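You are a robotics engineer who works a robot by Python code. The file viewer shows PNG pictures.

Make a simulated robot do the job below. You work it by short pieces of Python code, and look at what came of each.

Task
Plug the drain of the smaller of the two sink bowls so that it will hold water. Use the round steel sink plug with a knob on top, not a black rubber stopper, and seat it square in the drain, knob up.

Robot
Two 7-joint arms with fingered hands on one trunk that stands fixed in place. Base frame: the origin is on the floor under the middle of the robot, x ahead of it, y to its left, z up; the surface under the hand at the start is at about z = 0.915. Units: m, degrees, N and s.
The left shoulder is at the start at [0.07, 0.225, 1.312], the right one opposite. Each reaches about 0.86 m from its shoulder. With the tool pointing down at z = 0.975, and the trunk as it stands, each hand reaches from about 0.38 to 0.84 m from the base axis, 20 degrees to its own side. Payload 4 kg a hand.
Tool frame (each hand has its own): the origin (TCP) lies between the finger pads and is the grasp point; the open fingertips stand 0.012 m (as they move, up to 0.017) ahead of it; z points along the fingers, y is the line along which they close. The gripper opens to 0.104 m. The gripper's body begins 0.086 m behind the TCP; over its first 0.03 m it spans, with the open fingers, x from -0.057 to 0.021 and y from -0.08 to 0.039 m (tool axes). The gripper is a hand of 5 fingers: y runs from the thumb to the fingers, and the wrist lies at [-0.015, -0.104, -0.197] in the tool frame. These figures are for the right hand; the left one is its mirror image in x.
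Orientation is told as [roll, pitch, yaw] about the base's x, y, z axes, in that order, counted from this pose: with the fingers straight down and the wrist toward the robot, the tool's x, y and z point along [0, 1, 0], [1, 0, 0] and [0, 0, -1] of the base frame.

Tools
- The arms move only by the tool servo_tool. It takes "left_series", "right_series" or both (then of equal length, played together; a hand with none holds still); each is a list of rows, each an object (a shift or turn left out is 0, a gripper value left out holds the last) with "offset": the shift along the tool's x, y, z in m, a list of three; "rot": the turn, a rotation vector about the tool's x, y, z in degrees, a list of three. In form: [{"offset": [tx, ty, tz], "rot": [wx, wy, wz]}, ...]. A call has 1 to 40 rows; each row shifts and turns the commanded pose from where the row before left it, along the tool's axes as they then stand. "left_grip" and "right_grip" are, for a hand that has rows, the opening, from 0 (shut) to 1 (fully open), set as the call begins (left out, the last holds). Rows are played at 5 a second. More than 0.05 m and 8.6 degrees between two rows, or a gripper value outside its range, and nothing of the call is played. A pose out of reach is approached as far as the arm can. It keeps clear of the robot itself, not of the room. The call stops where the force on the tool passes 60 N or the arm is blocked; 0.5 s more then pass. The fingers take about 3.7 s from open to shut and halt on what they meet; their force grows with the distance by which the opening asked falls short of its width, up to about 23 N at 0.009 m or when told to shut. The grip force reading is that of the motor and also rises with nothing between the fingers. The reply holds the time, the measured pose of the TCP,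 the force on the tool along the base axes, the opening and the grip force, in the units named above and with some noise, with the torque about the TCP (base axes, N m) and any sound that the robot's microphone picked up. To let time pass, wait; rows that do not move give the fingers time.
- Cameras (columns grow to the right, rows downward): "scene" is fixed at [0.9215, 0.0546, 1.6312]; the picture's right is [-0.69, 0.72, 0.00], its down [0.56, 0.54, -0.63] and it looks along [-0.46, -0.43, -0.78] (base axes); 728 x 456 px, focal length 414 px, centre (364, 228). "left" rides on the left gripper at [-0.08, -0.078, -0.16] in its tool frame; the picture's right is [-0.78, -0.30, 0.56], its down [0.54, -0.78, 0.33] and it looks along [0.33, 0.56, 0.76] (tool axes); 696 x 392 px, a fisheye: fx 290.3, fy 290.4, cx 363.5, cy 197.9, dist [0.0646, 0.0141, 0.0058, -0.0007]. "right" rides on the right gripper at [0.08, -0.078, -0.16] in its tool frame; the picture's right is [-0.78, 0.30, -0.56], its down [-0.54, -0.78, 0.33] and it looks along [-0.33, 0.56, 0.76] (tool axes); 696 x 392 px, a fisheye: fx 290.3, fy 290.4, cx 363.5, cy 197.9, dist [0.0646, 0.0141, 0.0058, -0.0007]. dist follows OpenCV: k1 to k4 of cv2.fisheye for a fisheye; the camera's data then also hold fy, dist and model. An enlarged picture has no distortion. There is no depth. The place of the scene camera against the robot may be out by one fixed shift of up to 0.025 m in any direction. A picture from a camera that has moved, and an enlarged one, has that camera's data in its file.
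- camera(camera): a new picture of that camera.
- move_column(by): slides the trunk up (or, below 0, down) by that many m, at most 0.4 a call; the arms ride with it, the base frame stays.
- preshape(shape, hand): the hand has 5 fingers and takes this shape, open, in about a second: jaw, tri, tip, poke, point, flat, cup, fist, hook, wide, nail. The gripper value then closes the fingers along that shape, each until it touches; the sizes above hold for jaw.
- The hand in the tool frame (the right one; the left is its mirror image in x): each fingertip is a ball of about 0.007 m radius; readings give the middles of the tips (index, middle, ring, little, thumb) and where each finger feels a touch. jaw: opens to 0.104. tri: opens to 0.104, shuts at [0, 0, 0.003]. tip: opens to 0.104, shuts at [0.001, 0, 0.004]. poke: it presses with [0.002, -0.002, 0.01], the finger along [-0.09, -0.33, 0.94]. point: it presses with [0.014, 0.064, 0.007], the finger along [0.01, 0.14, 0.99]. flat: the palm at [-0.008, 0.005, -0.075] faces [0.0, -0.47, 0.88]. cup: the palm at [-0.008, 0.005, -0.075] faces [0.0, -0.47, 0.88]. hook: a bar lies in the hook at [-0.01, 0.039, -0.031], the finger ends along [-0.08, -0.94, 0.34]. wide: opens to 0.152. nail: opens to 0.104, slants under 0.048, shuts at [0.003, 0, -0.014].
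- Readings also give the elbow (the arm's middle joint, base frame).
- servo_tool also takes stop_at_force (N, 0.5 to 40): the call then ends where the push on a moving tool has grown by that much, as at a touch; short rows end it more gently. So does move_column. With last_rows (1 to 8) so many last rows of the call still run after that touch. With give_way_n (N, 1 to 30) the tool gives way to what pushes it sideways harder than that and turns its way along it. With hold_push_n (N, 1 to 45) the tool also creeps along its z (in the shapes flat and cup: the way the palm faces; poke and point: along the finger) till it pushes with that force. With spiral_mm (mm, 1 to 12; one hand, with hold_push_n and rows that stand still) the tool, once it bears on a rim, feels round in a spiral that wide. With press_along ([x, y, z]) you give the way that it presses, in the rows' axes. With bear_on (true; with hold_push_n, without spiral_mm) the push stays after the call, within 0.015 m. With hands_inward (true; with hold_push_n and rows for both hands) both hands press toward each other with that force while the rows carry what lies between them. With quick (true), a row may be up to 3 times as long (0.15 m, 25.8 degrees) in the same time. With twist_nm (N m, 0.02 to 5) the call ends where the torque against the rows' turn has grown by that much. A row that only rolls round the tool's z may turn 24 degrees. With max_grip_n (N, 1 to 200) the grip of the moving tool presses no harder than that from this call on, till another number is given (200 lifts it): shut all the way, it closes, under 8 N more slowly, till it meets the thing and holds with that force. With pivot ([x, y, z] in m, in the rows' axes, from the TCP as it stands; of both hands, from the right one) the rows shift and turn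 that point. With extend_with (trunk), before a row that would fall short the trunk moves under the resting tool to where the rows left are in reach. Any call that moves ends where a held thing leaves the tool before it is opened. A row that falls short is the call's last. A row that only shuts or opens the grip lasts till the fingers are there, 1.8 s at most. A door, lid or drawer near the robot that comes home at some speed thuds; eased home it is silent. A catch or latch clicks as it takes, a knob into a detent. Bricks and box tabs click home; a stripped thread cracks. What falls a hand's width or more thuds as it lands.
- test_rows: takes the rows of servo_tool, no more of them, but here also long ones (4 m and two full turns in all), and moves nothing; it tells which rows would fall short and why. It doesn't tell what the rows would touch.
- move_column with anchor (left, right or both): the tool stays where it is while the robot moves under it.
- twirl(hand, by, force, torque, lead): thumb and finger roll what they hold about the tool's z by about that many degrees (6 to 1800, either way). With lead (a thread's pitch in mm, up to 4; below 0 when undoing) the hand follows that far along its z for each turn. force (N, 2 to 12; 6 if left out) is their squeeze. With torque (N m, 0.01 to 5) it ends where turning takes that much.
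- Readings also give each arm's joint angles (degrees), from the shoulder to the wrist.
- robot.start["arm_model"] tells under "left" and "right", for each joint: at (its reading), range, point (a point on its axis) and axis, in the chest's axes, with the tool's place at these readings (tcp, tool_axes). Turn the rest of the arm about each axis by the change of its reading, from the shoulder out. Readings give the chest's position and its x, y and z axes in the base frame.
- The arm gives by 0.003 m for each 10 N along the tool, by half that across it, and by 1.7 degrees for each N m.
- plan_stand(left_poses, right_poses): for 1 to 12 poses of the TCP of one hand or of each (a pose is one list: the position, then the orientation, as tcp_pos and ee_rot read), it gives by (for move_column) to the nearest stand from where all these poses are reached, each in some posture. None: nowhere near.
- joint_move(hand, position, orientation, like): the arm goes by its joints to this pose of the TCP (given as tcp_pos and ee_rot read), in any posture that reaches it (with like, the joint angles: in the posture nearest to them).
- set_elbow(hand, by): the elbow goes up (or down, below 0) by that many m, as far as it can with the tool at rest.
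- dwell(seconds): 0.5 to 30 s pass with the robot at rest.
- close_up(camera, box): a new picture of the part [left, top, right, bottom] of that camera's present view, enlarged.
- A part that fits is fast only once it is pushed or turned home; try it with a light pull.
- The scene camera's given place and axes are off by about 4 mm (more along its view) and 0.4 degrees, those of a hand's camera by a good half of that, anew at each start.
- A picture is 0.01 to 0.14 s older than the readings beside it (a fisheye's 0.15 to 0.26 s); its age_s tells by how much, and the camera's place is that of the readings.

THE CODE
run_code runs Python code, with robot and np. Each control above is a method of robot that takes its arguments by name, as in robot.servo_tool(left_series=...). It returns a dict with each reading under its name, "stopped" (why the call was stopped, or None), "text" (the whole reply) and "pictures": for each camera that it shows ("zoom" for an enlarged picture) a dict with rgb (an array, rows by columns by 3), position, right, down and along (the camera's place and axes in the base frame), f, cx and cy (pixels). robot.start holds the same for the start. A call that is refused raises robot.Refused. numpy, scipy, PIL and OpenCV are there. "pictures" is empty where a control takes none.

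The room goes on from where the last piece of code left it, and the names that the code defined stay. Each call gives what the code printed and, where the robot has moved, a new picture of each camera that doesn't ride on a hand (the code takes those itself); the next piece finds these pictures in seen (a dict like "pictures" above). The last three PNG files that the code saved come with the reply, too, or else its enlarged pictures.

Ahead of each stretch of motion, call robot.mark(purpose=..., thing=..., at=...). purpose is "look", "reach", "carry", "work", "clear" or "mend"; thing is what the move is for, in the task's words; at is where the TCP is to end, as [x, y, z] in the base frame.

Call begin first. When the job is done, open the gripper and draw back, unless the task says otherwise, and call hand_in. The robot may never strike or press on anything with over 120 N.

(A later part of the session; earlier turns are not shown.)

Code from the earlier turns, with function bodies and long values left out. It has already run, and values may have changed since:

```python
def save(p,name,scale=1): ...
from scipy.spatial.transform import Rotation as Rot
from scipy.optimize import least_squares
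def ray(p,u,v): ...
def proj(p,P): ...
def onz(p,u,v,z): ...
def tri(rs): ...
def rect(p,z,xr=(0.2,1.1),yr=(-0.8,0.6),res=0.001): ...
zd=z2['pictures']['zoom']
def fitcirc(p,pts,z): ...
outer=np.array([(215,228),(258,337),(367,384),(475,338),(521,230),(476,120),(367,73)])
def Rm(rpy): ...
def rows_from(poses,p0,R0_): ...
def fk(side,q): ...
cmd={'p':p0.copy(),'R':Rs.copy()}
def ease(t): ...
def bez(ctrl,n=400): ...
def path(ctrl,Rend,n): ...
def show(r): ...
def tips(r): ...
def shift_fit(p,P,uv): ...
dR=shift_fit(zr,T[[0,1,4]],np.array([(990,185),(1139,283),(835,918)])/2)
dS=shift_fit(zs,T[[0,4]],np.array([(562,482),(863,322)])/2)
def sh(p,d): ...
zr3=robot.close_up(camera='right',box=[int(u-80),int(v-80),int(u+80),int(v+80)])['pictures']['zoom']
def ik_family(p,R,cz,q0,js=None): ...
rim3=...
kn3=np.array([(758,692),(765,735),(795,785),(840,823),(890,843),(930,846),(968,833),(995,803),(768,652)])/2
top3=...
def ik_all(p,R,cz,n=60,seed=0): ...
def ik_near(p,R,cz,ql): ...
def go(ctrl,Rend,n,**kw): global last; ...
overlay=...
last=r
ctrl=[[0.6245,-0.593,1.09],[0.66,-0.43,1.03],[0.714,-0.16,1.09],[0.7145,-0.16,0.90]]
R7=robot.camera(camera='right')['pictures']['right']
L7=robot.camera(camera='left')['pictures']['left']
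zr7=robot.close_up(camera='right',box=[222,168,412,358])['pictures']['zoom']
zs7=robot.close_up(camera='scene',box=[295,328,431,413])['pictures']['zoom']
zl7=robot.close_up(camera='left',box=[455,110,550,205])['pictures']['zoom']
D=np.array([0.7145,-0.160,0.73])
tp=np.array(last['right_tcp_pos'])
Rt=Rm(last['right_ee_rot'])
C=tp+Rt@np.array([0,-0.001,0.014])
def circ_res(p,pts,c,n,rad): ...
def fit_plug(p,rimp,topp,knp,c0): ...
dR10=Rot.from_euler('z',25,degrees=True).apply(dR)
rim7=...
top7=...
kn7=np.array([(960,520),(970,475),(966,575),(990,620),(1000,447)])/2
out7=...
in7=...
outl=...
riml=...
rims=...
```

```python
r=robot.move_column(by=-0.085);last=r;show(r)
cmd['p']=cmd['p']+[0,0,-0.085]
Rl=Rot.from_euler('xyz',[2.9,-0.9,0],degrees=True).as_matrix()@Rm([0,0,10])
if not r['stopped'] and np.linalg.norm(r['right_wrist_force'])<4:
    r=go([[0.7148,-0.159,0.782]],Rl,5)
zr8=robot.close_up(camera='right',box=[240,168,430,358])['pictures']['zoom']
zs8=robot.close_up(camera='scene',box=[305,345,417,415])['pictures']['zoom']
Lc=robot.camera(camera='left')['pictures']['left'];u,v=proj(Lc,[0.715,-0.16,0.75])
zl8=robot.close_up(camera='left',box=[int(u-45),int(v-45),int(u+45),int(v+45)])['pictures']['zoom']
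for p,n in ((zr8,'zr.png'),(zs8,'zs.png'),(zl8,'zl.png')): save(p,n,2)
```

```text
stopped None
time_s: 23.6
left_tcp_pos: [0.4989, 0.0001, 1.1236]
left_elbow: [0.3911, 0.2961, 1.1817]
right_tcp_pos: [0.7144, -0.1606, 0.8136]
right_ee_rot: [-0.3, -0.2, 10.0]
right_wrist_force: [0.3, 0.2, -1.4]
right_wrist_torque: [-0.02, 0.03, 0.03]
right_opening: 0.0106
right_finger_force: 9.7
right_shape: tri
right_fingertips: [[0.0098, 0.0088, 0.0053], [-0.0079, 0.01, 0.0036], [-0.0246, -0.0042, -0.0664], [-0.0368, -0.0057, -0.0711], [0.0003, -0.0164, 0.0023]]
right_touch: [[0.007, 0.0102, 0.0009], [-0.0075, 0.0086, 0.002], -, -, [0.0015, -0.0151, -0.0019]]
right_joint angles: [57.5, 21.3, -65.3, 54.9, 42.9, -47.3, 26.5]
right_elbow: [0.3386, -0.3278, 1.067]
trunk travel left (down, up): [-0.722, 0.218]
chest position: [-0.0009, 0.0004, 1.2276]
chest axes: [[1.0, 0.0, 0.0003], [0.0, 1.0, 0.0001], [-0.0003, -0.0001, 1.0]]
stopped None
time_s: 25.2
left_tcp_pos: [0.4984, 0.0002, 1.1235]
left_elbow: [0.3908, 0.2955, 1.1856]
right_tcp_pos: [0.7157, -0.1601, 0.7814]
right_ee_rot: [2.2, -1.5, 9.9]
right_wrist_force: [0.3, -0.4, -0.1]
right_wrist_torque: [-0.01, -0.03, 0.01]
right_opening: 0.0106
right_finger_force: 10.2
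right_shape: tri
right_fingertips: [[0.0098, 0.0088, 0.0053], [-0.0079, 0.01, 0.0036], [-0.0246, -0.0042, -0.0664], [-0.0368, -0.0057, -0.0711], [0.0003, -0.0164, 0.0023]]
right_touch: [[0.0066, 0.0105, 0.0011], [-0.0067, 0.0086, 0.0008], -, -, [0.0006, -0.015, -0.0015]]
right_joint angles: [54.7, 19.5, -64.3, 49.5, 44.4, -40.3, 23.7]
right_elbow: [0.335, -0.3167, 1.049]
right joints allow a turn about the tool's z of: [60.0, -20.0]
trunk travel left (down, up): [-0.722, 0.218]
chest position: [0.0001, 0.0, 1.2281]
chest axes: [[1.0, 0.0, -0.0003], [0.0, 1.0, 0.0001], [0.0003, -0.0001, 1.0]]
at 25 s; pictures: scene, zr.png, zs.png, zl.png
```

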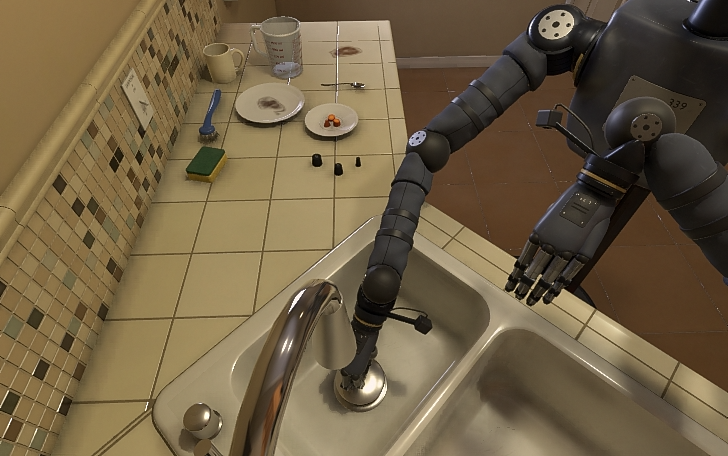

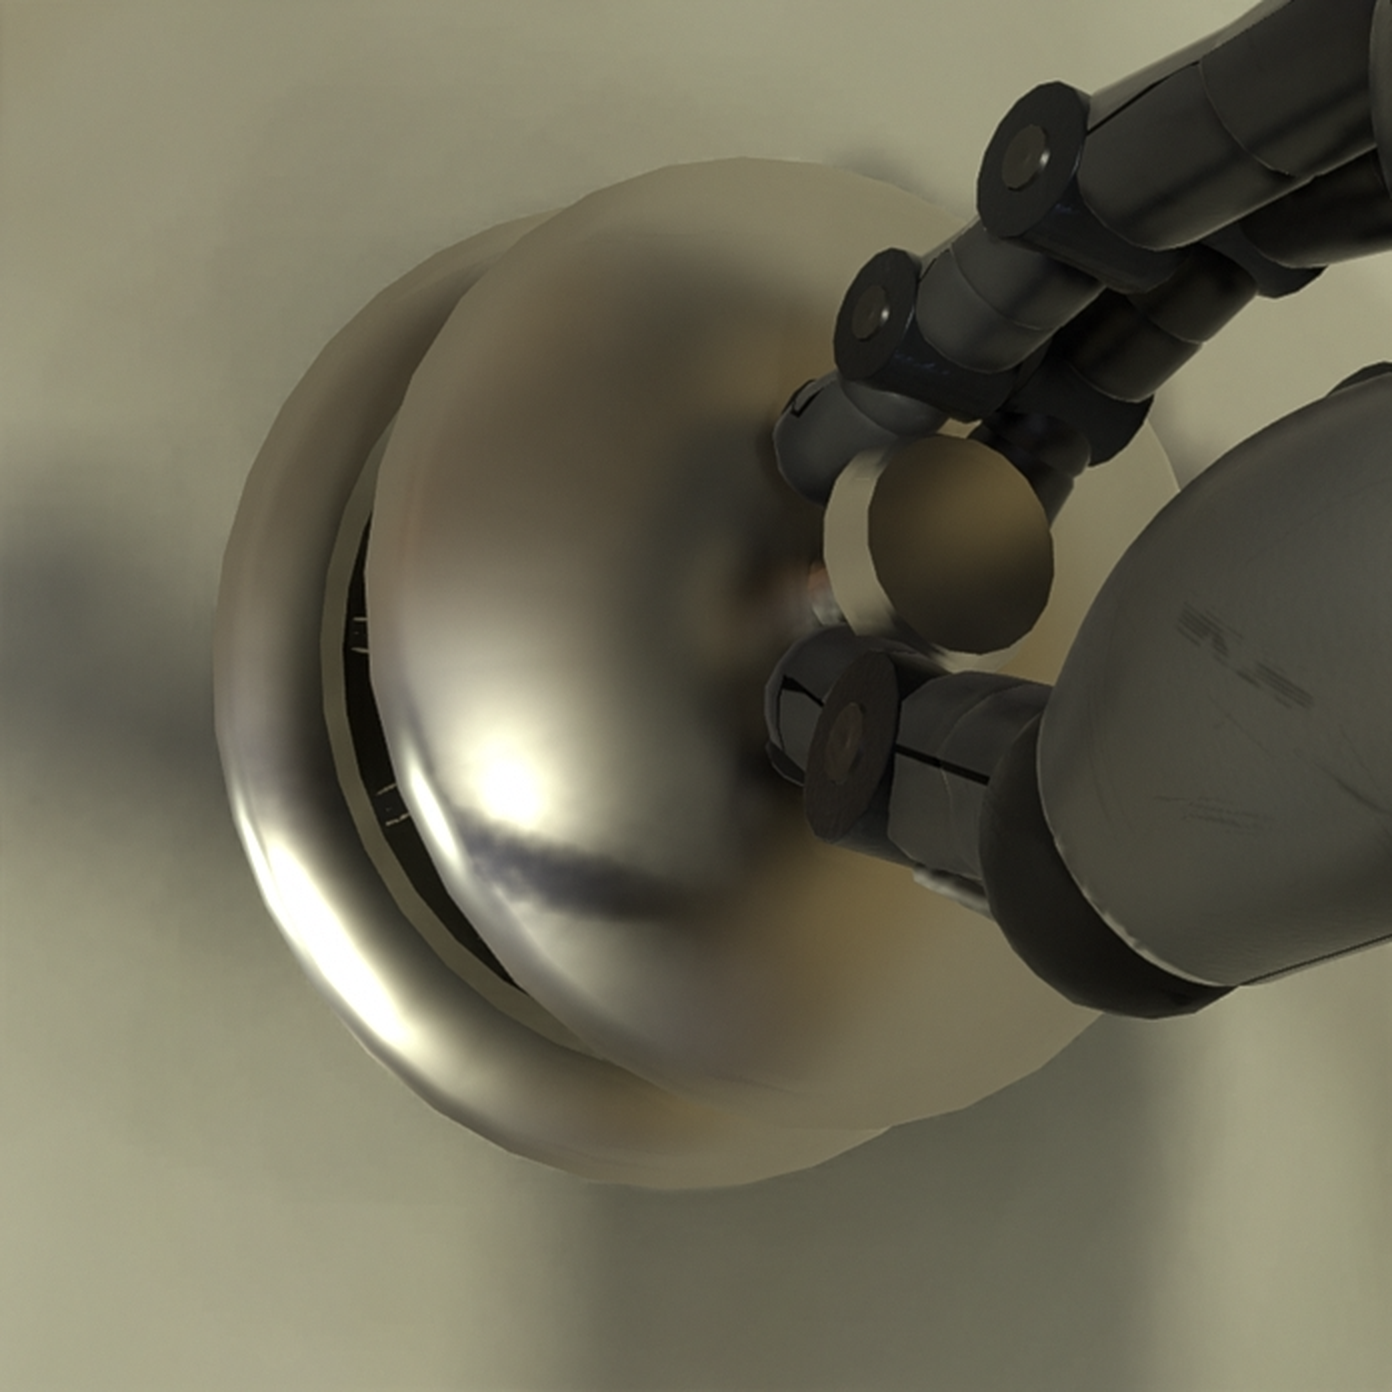

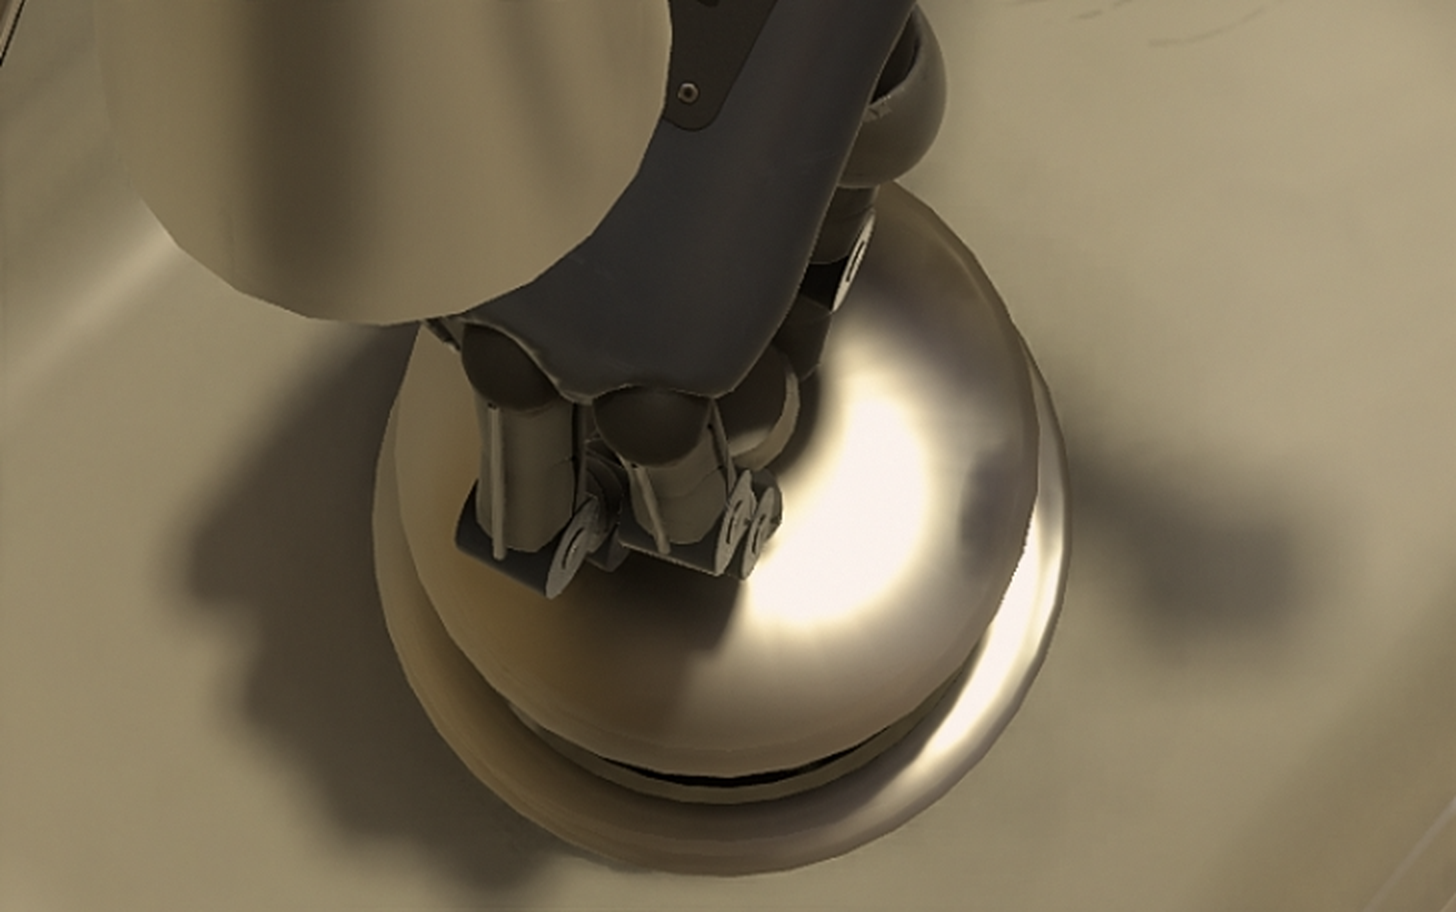

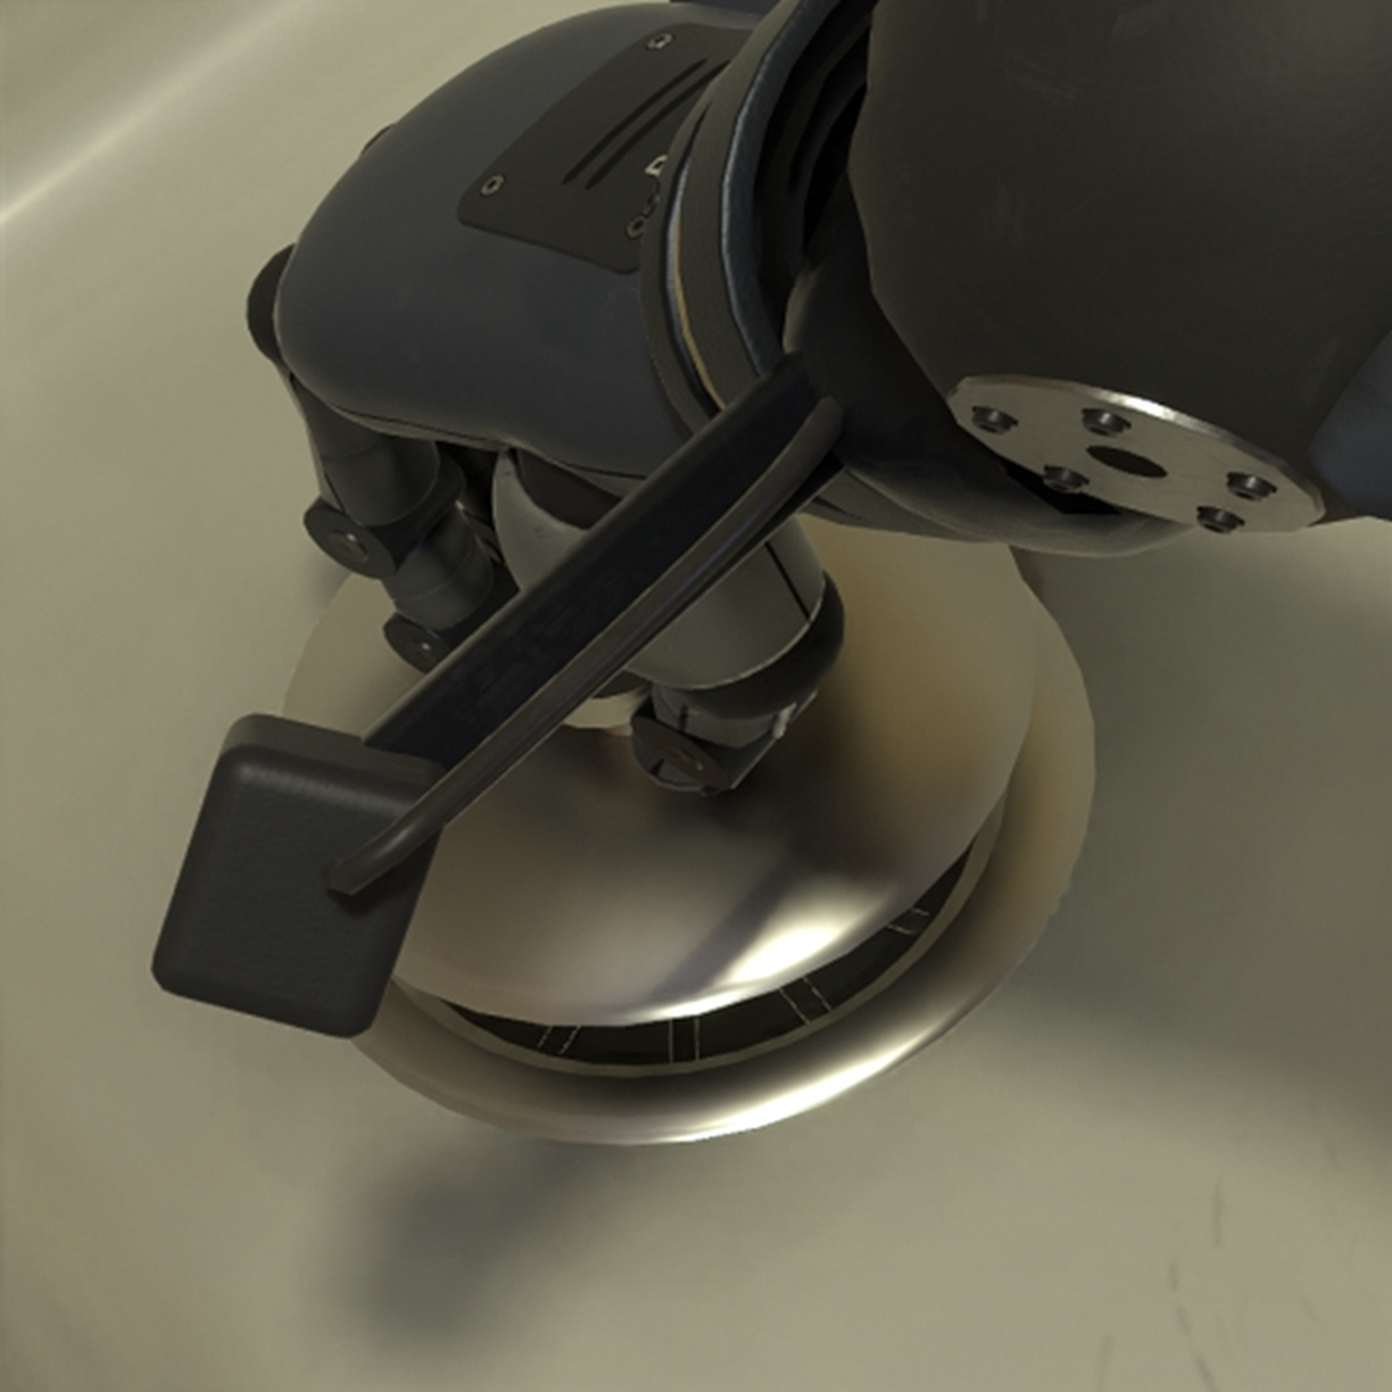

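```python
rim8=np.array([(365,585),(377,490),(403,403),(465,295),(525,233),(595,190),(665,166),(742,157),(820,166),(890,187),(960,217),(374,682),(400,790),(460,900),(520,985),(605,1057),(690,1103),(785,1127),(878,1129),(965,1108),(1040,1068),(1100,1017),(1160,440)])/2
top8=np.array([(868,525),(877,473),(905,445),(940,434),(980,441),(1018,467),(1044,510),(1054,560),(1047,608),(1020,642),(980,654),(937,645),(900,617),(876,573)])/2
kn8=np.array([(823,527),(833,482),(828,582),(853,628),(865,451)])/2
out8=np.array([(214,670),(225,555),(265,440),(335,335),(430,258),(545,210),(228,800),(275,925),(350,1033),(455,1125),(570,1175),(680,1190),(815,1166),(885,1132)])/2
in8=np.array([(321,660),(330,550),(365,460),(338,790),(385,895),(460,980),(540,1033)])/2
pl=fit_plug(sh(zr8,dR10),rim8,top8,kn8,[0.715,-0.16,0.77]);print(pl)
for z in (0.732,0.736,0.74): print(z,fitcirc(sh(zr8,dR10),out8,z),fitcirc(sh(zr8,dR10),in8,z+0.002))
rims8=np.array([(394,450),(410,555),(450,640),(510,702),(600,756),(720,777),(850,750),(950,678),(1010,585),(1038,470),(1022,340),(970,250),(895,183),(418,328)])/2
outs8=np.array([(373,520),(400,660),(470,770),(580,845),(720,876),(850,852),(970,770),(1045,660),(1072,530),(1058,420)])/2
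for z in (0.728,0.732): print('S',fitcirc(zs8,outs8,z),fitcirc(zs8,rims8,z+0.033))
riml8=np.array([(283,710),(305,640),(395,975),(480,1012),(610,1026),(720,1010),(830,962),(930,890),(1005,790),(1036,680),(1027,590)])/2
outl8=np.array([(355,1042),(430,1100),(540,1136),(640,1144),(760,1127),(880,1077),(990,993),(1065,890),(1095,775),(1082,672)])/2
for z in (0.732,0.736): print('L',fitcirc(zl8,outl8,z),fitcirc(zl8,riml8,z+0.033))
```

```text
(array([ 0.7169, -0.1613,  0.7653]), array([-0.15,  1.03]), np.float64(0.00016))
0.732 (array([ 0.7182, -0.1613]), np.float64(0.1178), np.float64(6e-05)) (array([ 0.7167, -0.16  ]), np.float64(0.093), np.float64(0.00018))
0.736 (array([ 0.7164, -0.1601]), np.float64(0.1155), np.float64(6e-05)) (array([ 0.7148, -0.1588]), np.float64(0.0912), np.float64(0.00017))
0.74 (array([ 0.7145, -0.1589]), np.float64(0.1133), np.float64(6e-05)) (array([ 0.713 , -0.1576]), np.float64(0.0894), np.float64(0.00017))
S (array([ 0.7105, -0.156 ]), np.float64(0.1155), np.float64(0.00011)) (array([ 0.7113, -0.1562]), np.float64(0.1035), np.float64(0.00019))
S (array([ 0.7114, -0.1551]), np.float64(0.115), np.float64(0.00011)) (array([ 0.7123, -0.1553]), np.float64(0.103), np.float64(0.00019))
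L (array([ 0.714 , -0.1597]), np.float64(0.1154), np.float64(0.00011)) (array([ 0.7126, -0.1602]), np.float64(0.1033), np.float64(0.00017))
L (array([ 0.7119, -0.1591]), np.float64(0.1145), np.float64(0.00011)) (array([ 0.7103, -0.1596]), np.float64(0.1025), np.float64(0.00017))
at 25 s; pictures: none, as the robot has not moved
```

```python
r=go([[0.7146,-0.1583,0.77],[0.7146,-0.1583,0.743]],Rl,9,stop_at_force=5)
def look3():
    a=robot.close_up(camera='right',box=[240,160,440,360])['pictures']['zoom']
    b=robot.close_up(camera='scene',box=[305,348,417,418])['pictures']['zoom']
    Lc=robot.camera(camera='left')['pictures']['left'];u,v=proj(Lc,[0.715,-0.16,0.745])
    c=robot.close_up(camera='left',box=[int(u-45),int(v-45),int(u+45),int(v+45)])['pictures']['zoom']
    for p,n in ((a,'zr.png'),(b,'zs.png'),(c,'zl.png')): save(p,n,2)
    return a,b,c
zr9,zs9,zl9=look3()
```

```text
stopped stopped in row 8 (right hand): the force on the tool changed by as much as was asked; the commanded pose now lies on the row's line, as far along as the tool got
time_s: 27.5
left_tcp_pos: [0.4985, 0.0002, 1.1232]
left_elbow: [0.3908, 0.2955, 1.1856]
right_tcp_pos: [0.715, -0.159, 0.7523]
right_ee_rot: [2.4, -1.5, 10.0]
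right_wrist_force: [0.3, -1.3, 0.7]
right_wrist_torque: [0.07, -0.01, -0.01]
right_opening: 0.0115
right_finger_force: 9.4
right_shape: tri
right_fingertips: [[0.0087, 0.0079, 0.0043], [-0.0086, 0.0098, 0.003], [-0.0246, -0.0042, -0.0664], [-0.0368, -0.0057, -0.0711], [-0.0007, -0.017, 0.0017]]
right_touch: [[0.0061, 0.0093, 0.0026], [-0.0071, 0.0078, -0.0003], -, -, [0.0002, -0.0148, -0.0012]]
right_joint angles: [53.5, 16.5, -63.9, 42.8, 45.3, -35.9, 20.4]
right_elbow: [0.3349, -0.3021, 1.0416]
right joints allow a turn about the tool's z of: [60.0, -10.0]
trunk travel left (down, up): [-0.722, 0.218]
chest position: [0.0002, -0.0001, 1.228]
chest axes: [[1.0, 0.0001, -0.0003], [-0.0001, 1.0, 0.0002], [0.0003, -0.0002, 1.0]]
stopped in row 8 (right hand): the force on the tool changed by as much as was asked; the commanded pose now lies on the row's line, as far along as the tool got
at 28 s; pictures: scene, zr.png, zs.png, zl.png
```

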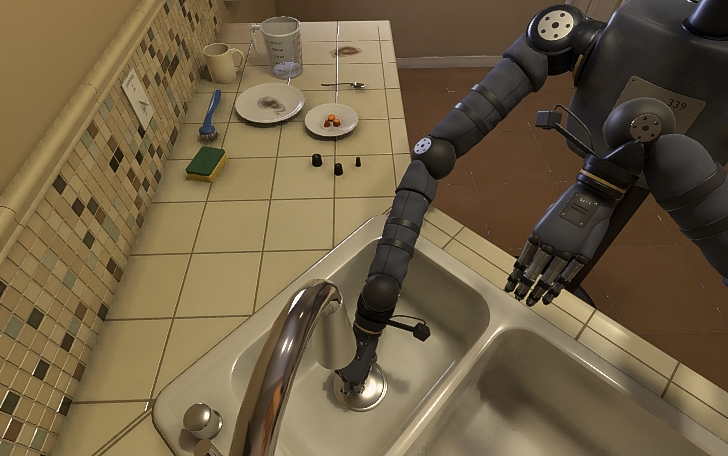

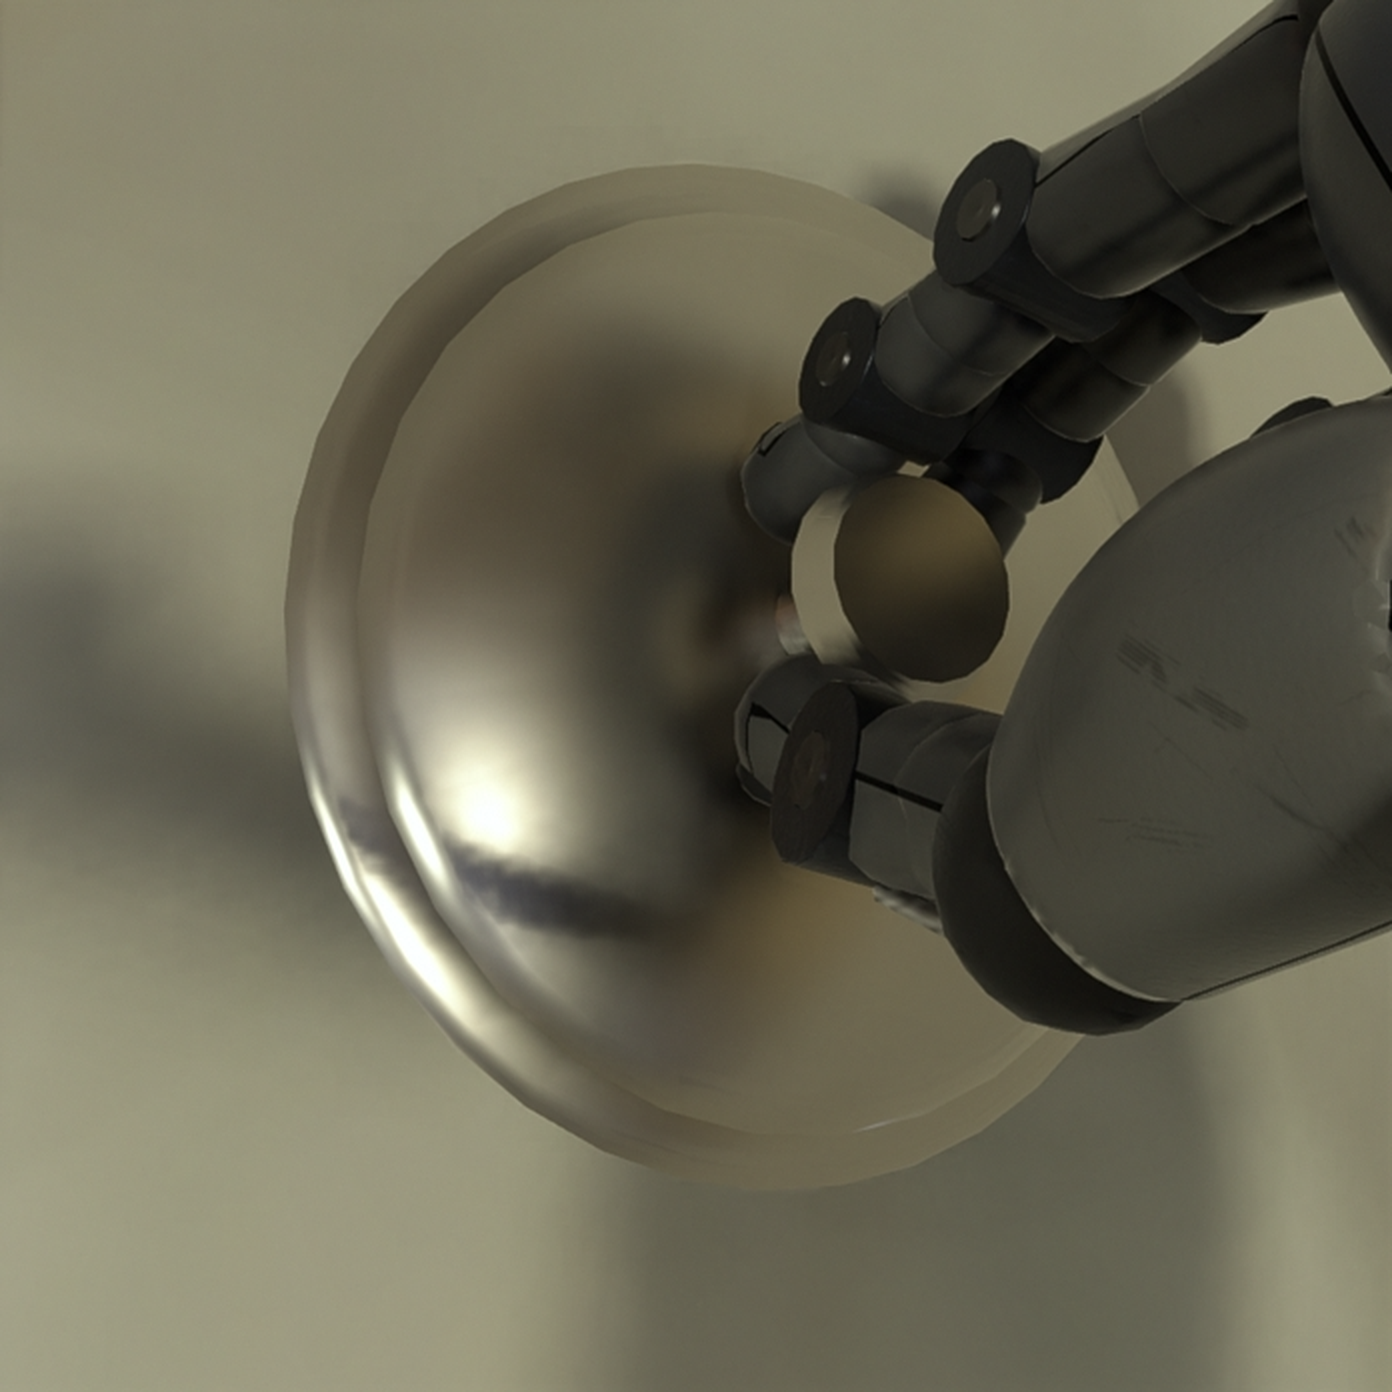

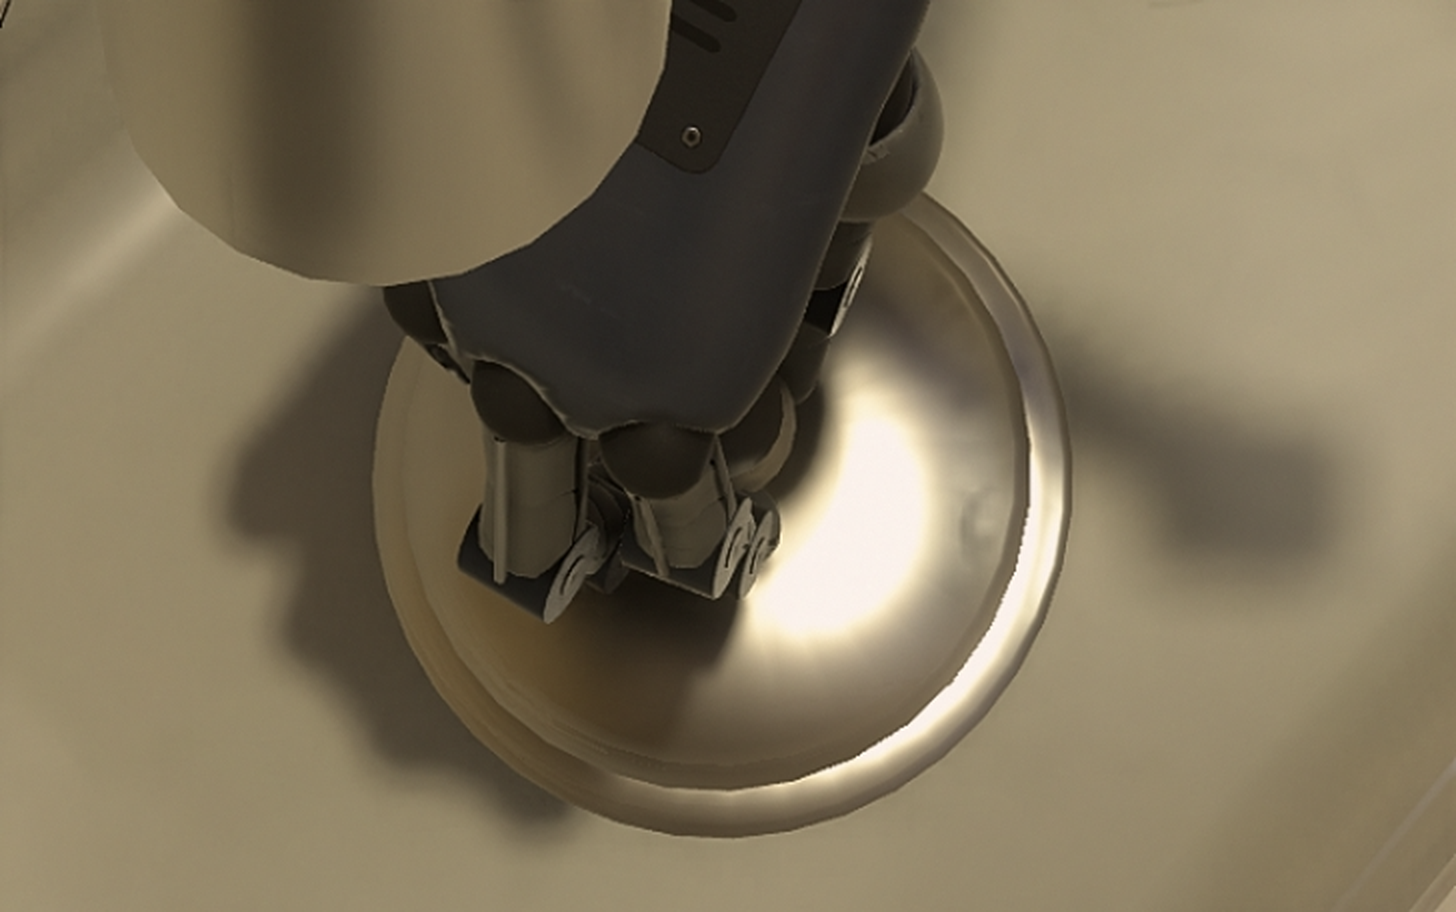

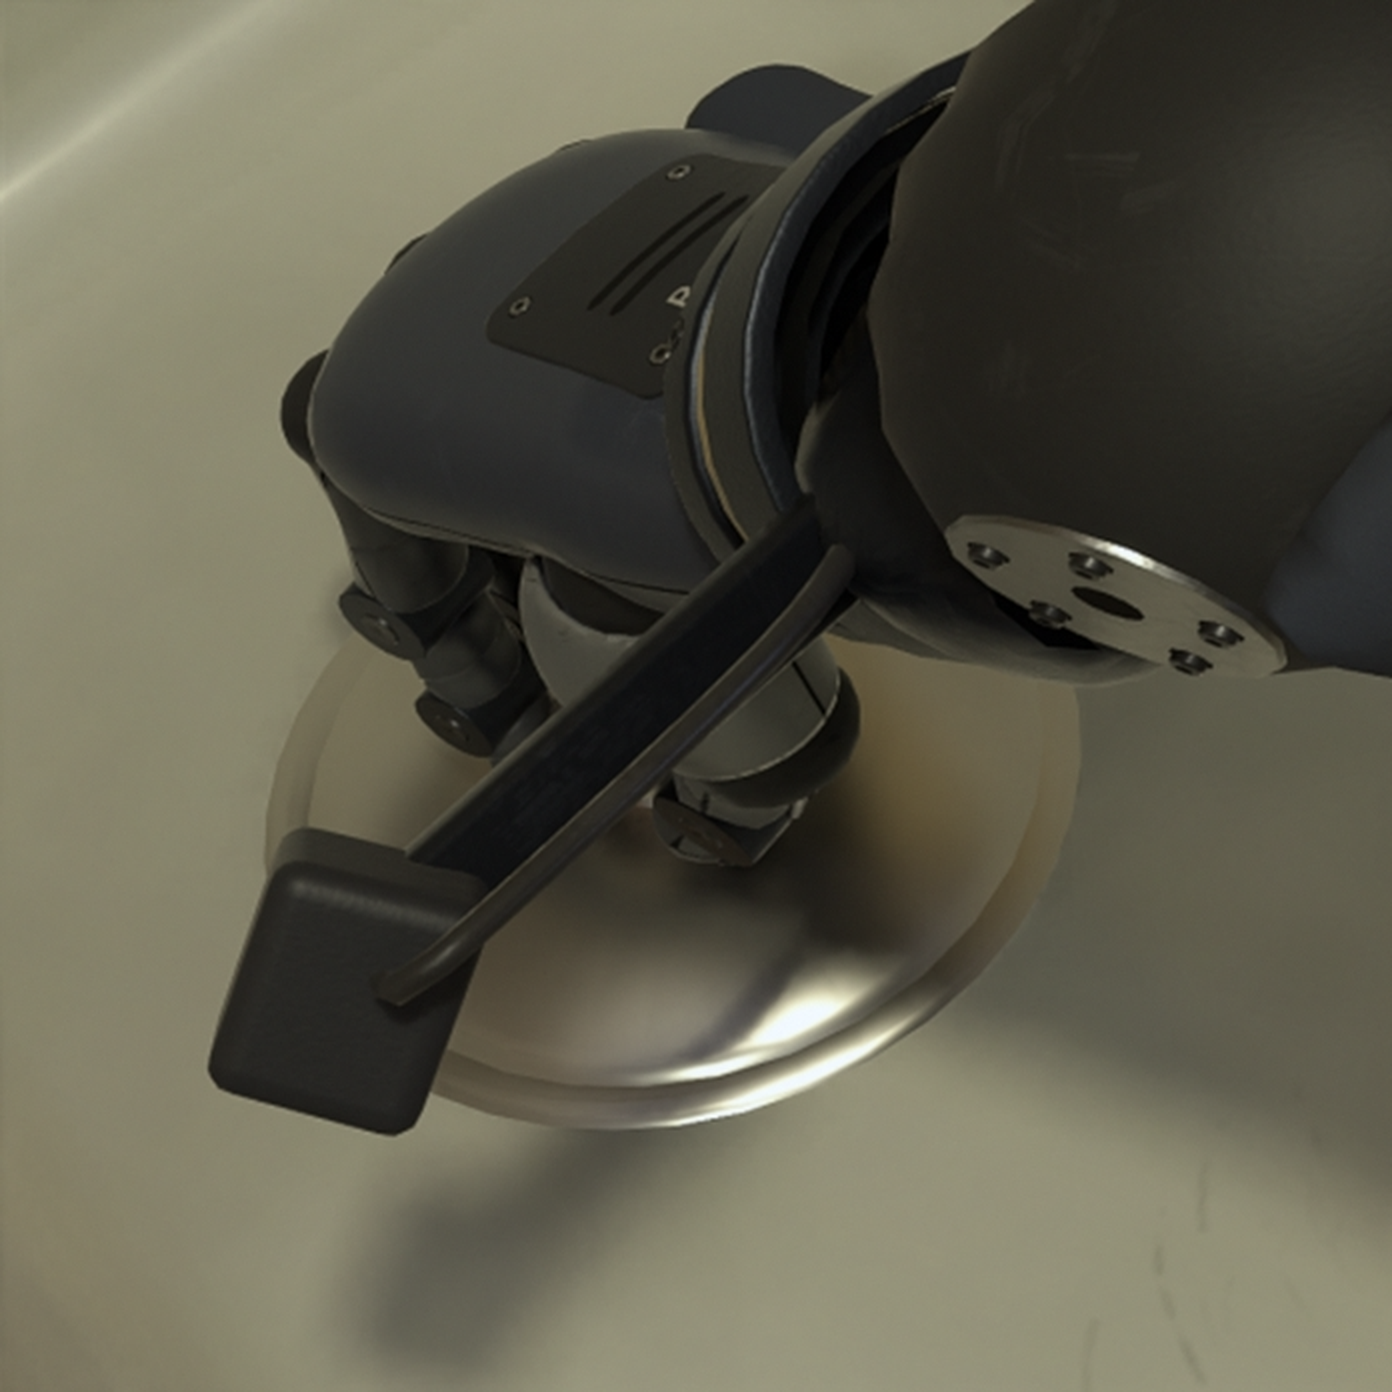

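```python
robot.mark(purpose='work',thing='press the steel sink plug home in the drain',at=[0.715,-0.159,0.750])
r=robot.servo_tool(right_series=[{}]*6,hold_push_n=14);last=r;show(r)
zr10,zs10,zl10=look3()
```

```text
stopped None
time_s: 28.9
left_tcp_pos: [0.4974, 0.0006, 1.1229]
left_elbow: [0.3908, 0.2955, 1.1856]
right_tcp_pos: [0.7163, -0.1587, 0.7517]
right_ee_rot: [2.5, -1.7, 10.0]
right_wrist_force: [-4.1, -2.2, 13.5]
right_mean force: [-2.94, -1.77, 10.49]
right_wrist_torque: [0.07, 0.16, 0.01]
right_opening: 0.0115
right_finger_force: 10.4
right_shape: tri
right_fingertips: [[0.0084, 0.0083, 0.0039], [-0.01, 0.0093, 0.0028], [-0.0246, -0.0042, -0.0664], [-0.0368, -0.0057, -0.0711], [-0.0007, -0.017, 0.0017]]
right_touch: [[0.0049, 0.0091, 0.005], [-0.0078, 0.0078, -0.0007], -, -, [0.0011, -0.019, 0.0037]]
right_joint angles: [53.7, 15.6, -63.6, 40.8, 46.3, -35.2, 18.9]
right_elbow: [0.3329, -0.2977, 1.0439]
right joints allow a turn about the tool's z of: [50.0, 0.0]
trunk travel left (down, up): [-0.722, 0.218]
chest position: [-0.0023, -0.0012, 1.2267]
chest axes: [[1.0, -0.0002, 0.0022], [0.0002, 1.0, 0.0], [-0.0022, 0.0, 1.0]]
at 29 s; pictures: scene, zr.png, zs.png, zl.png
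```

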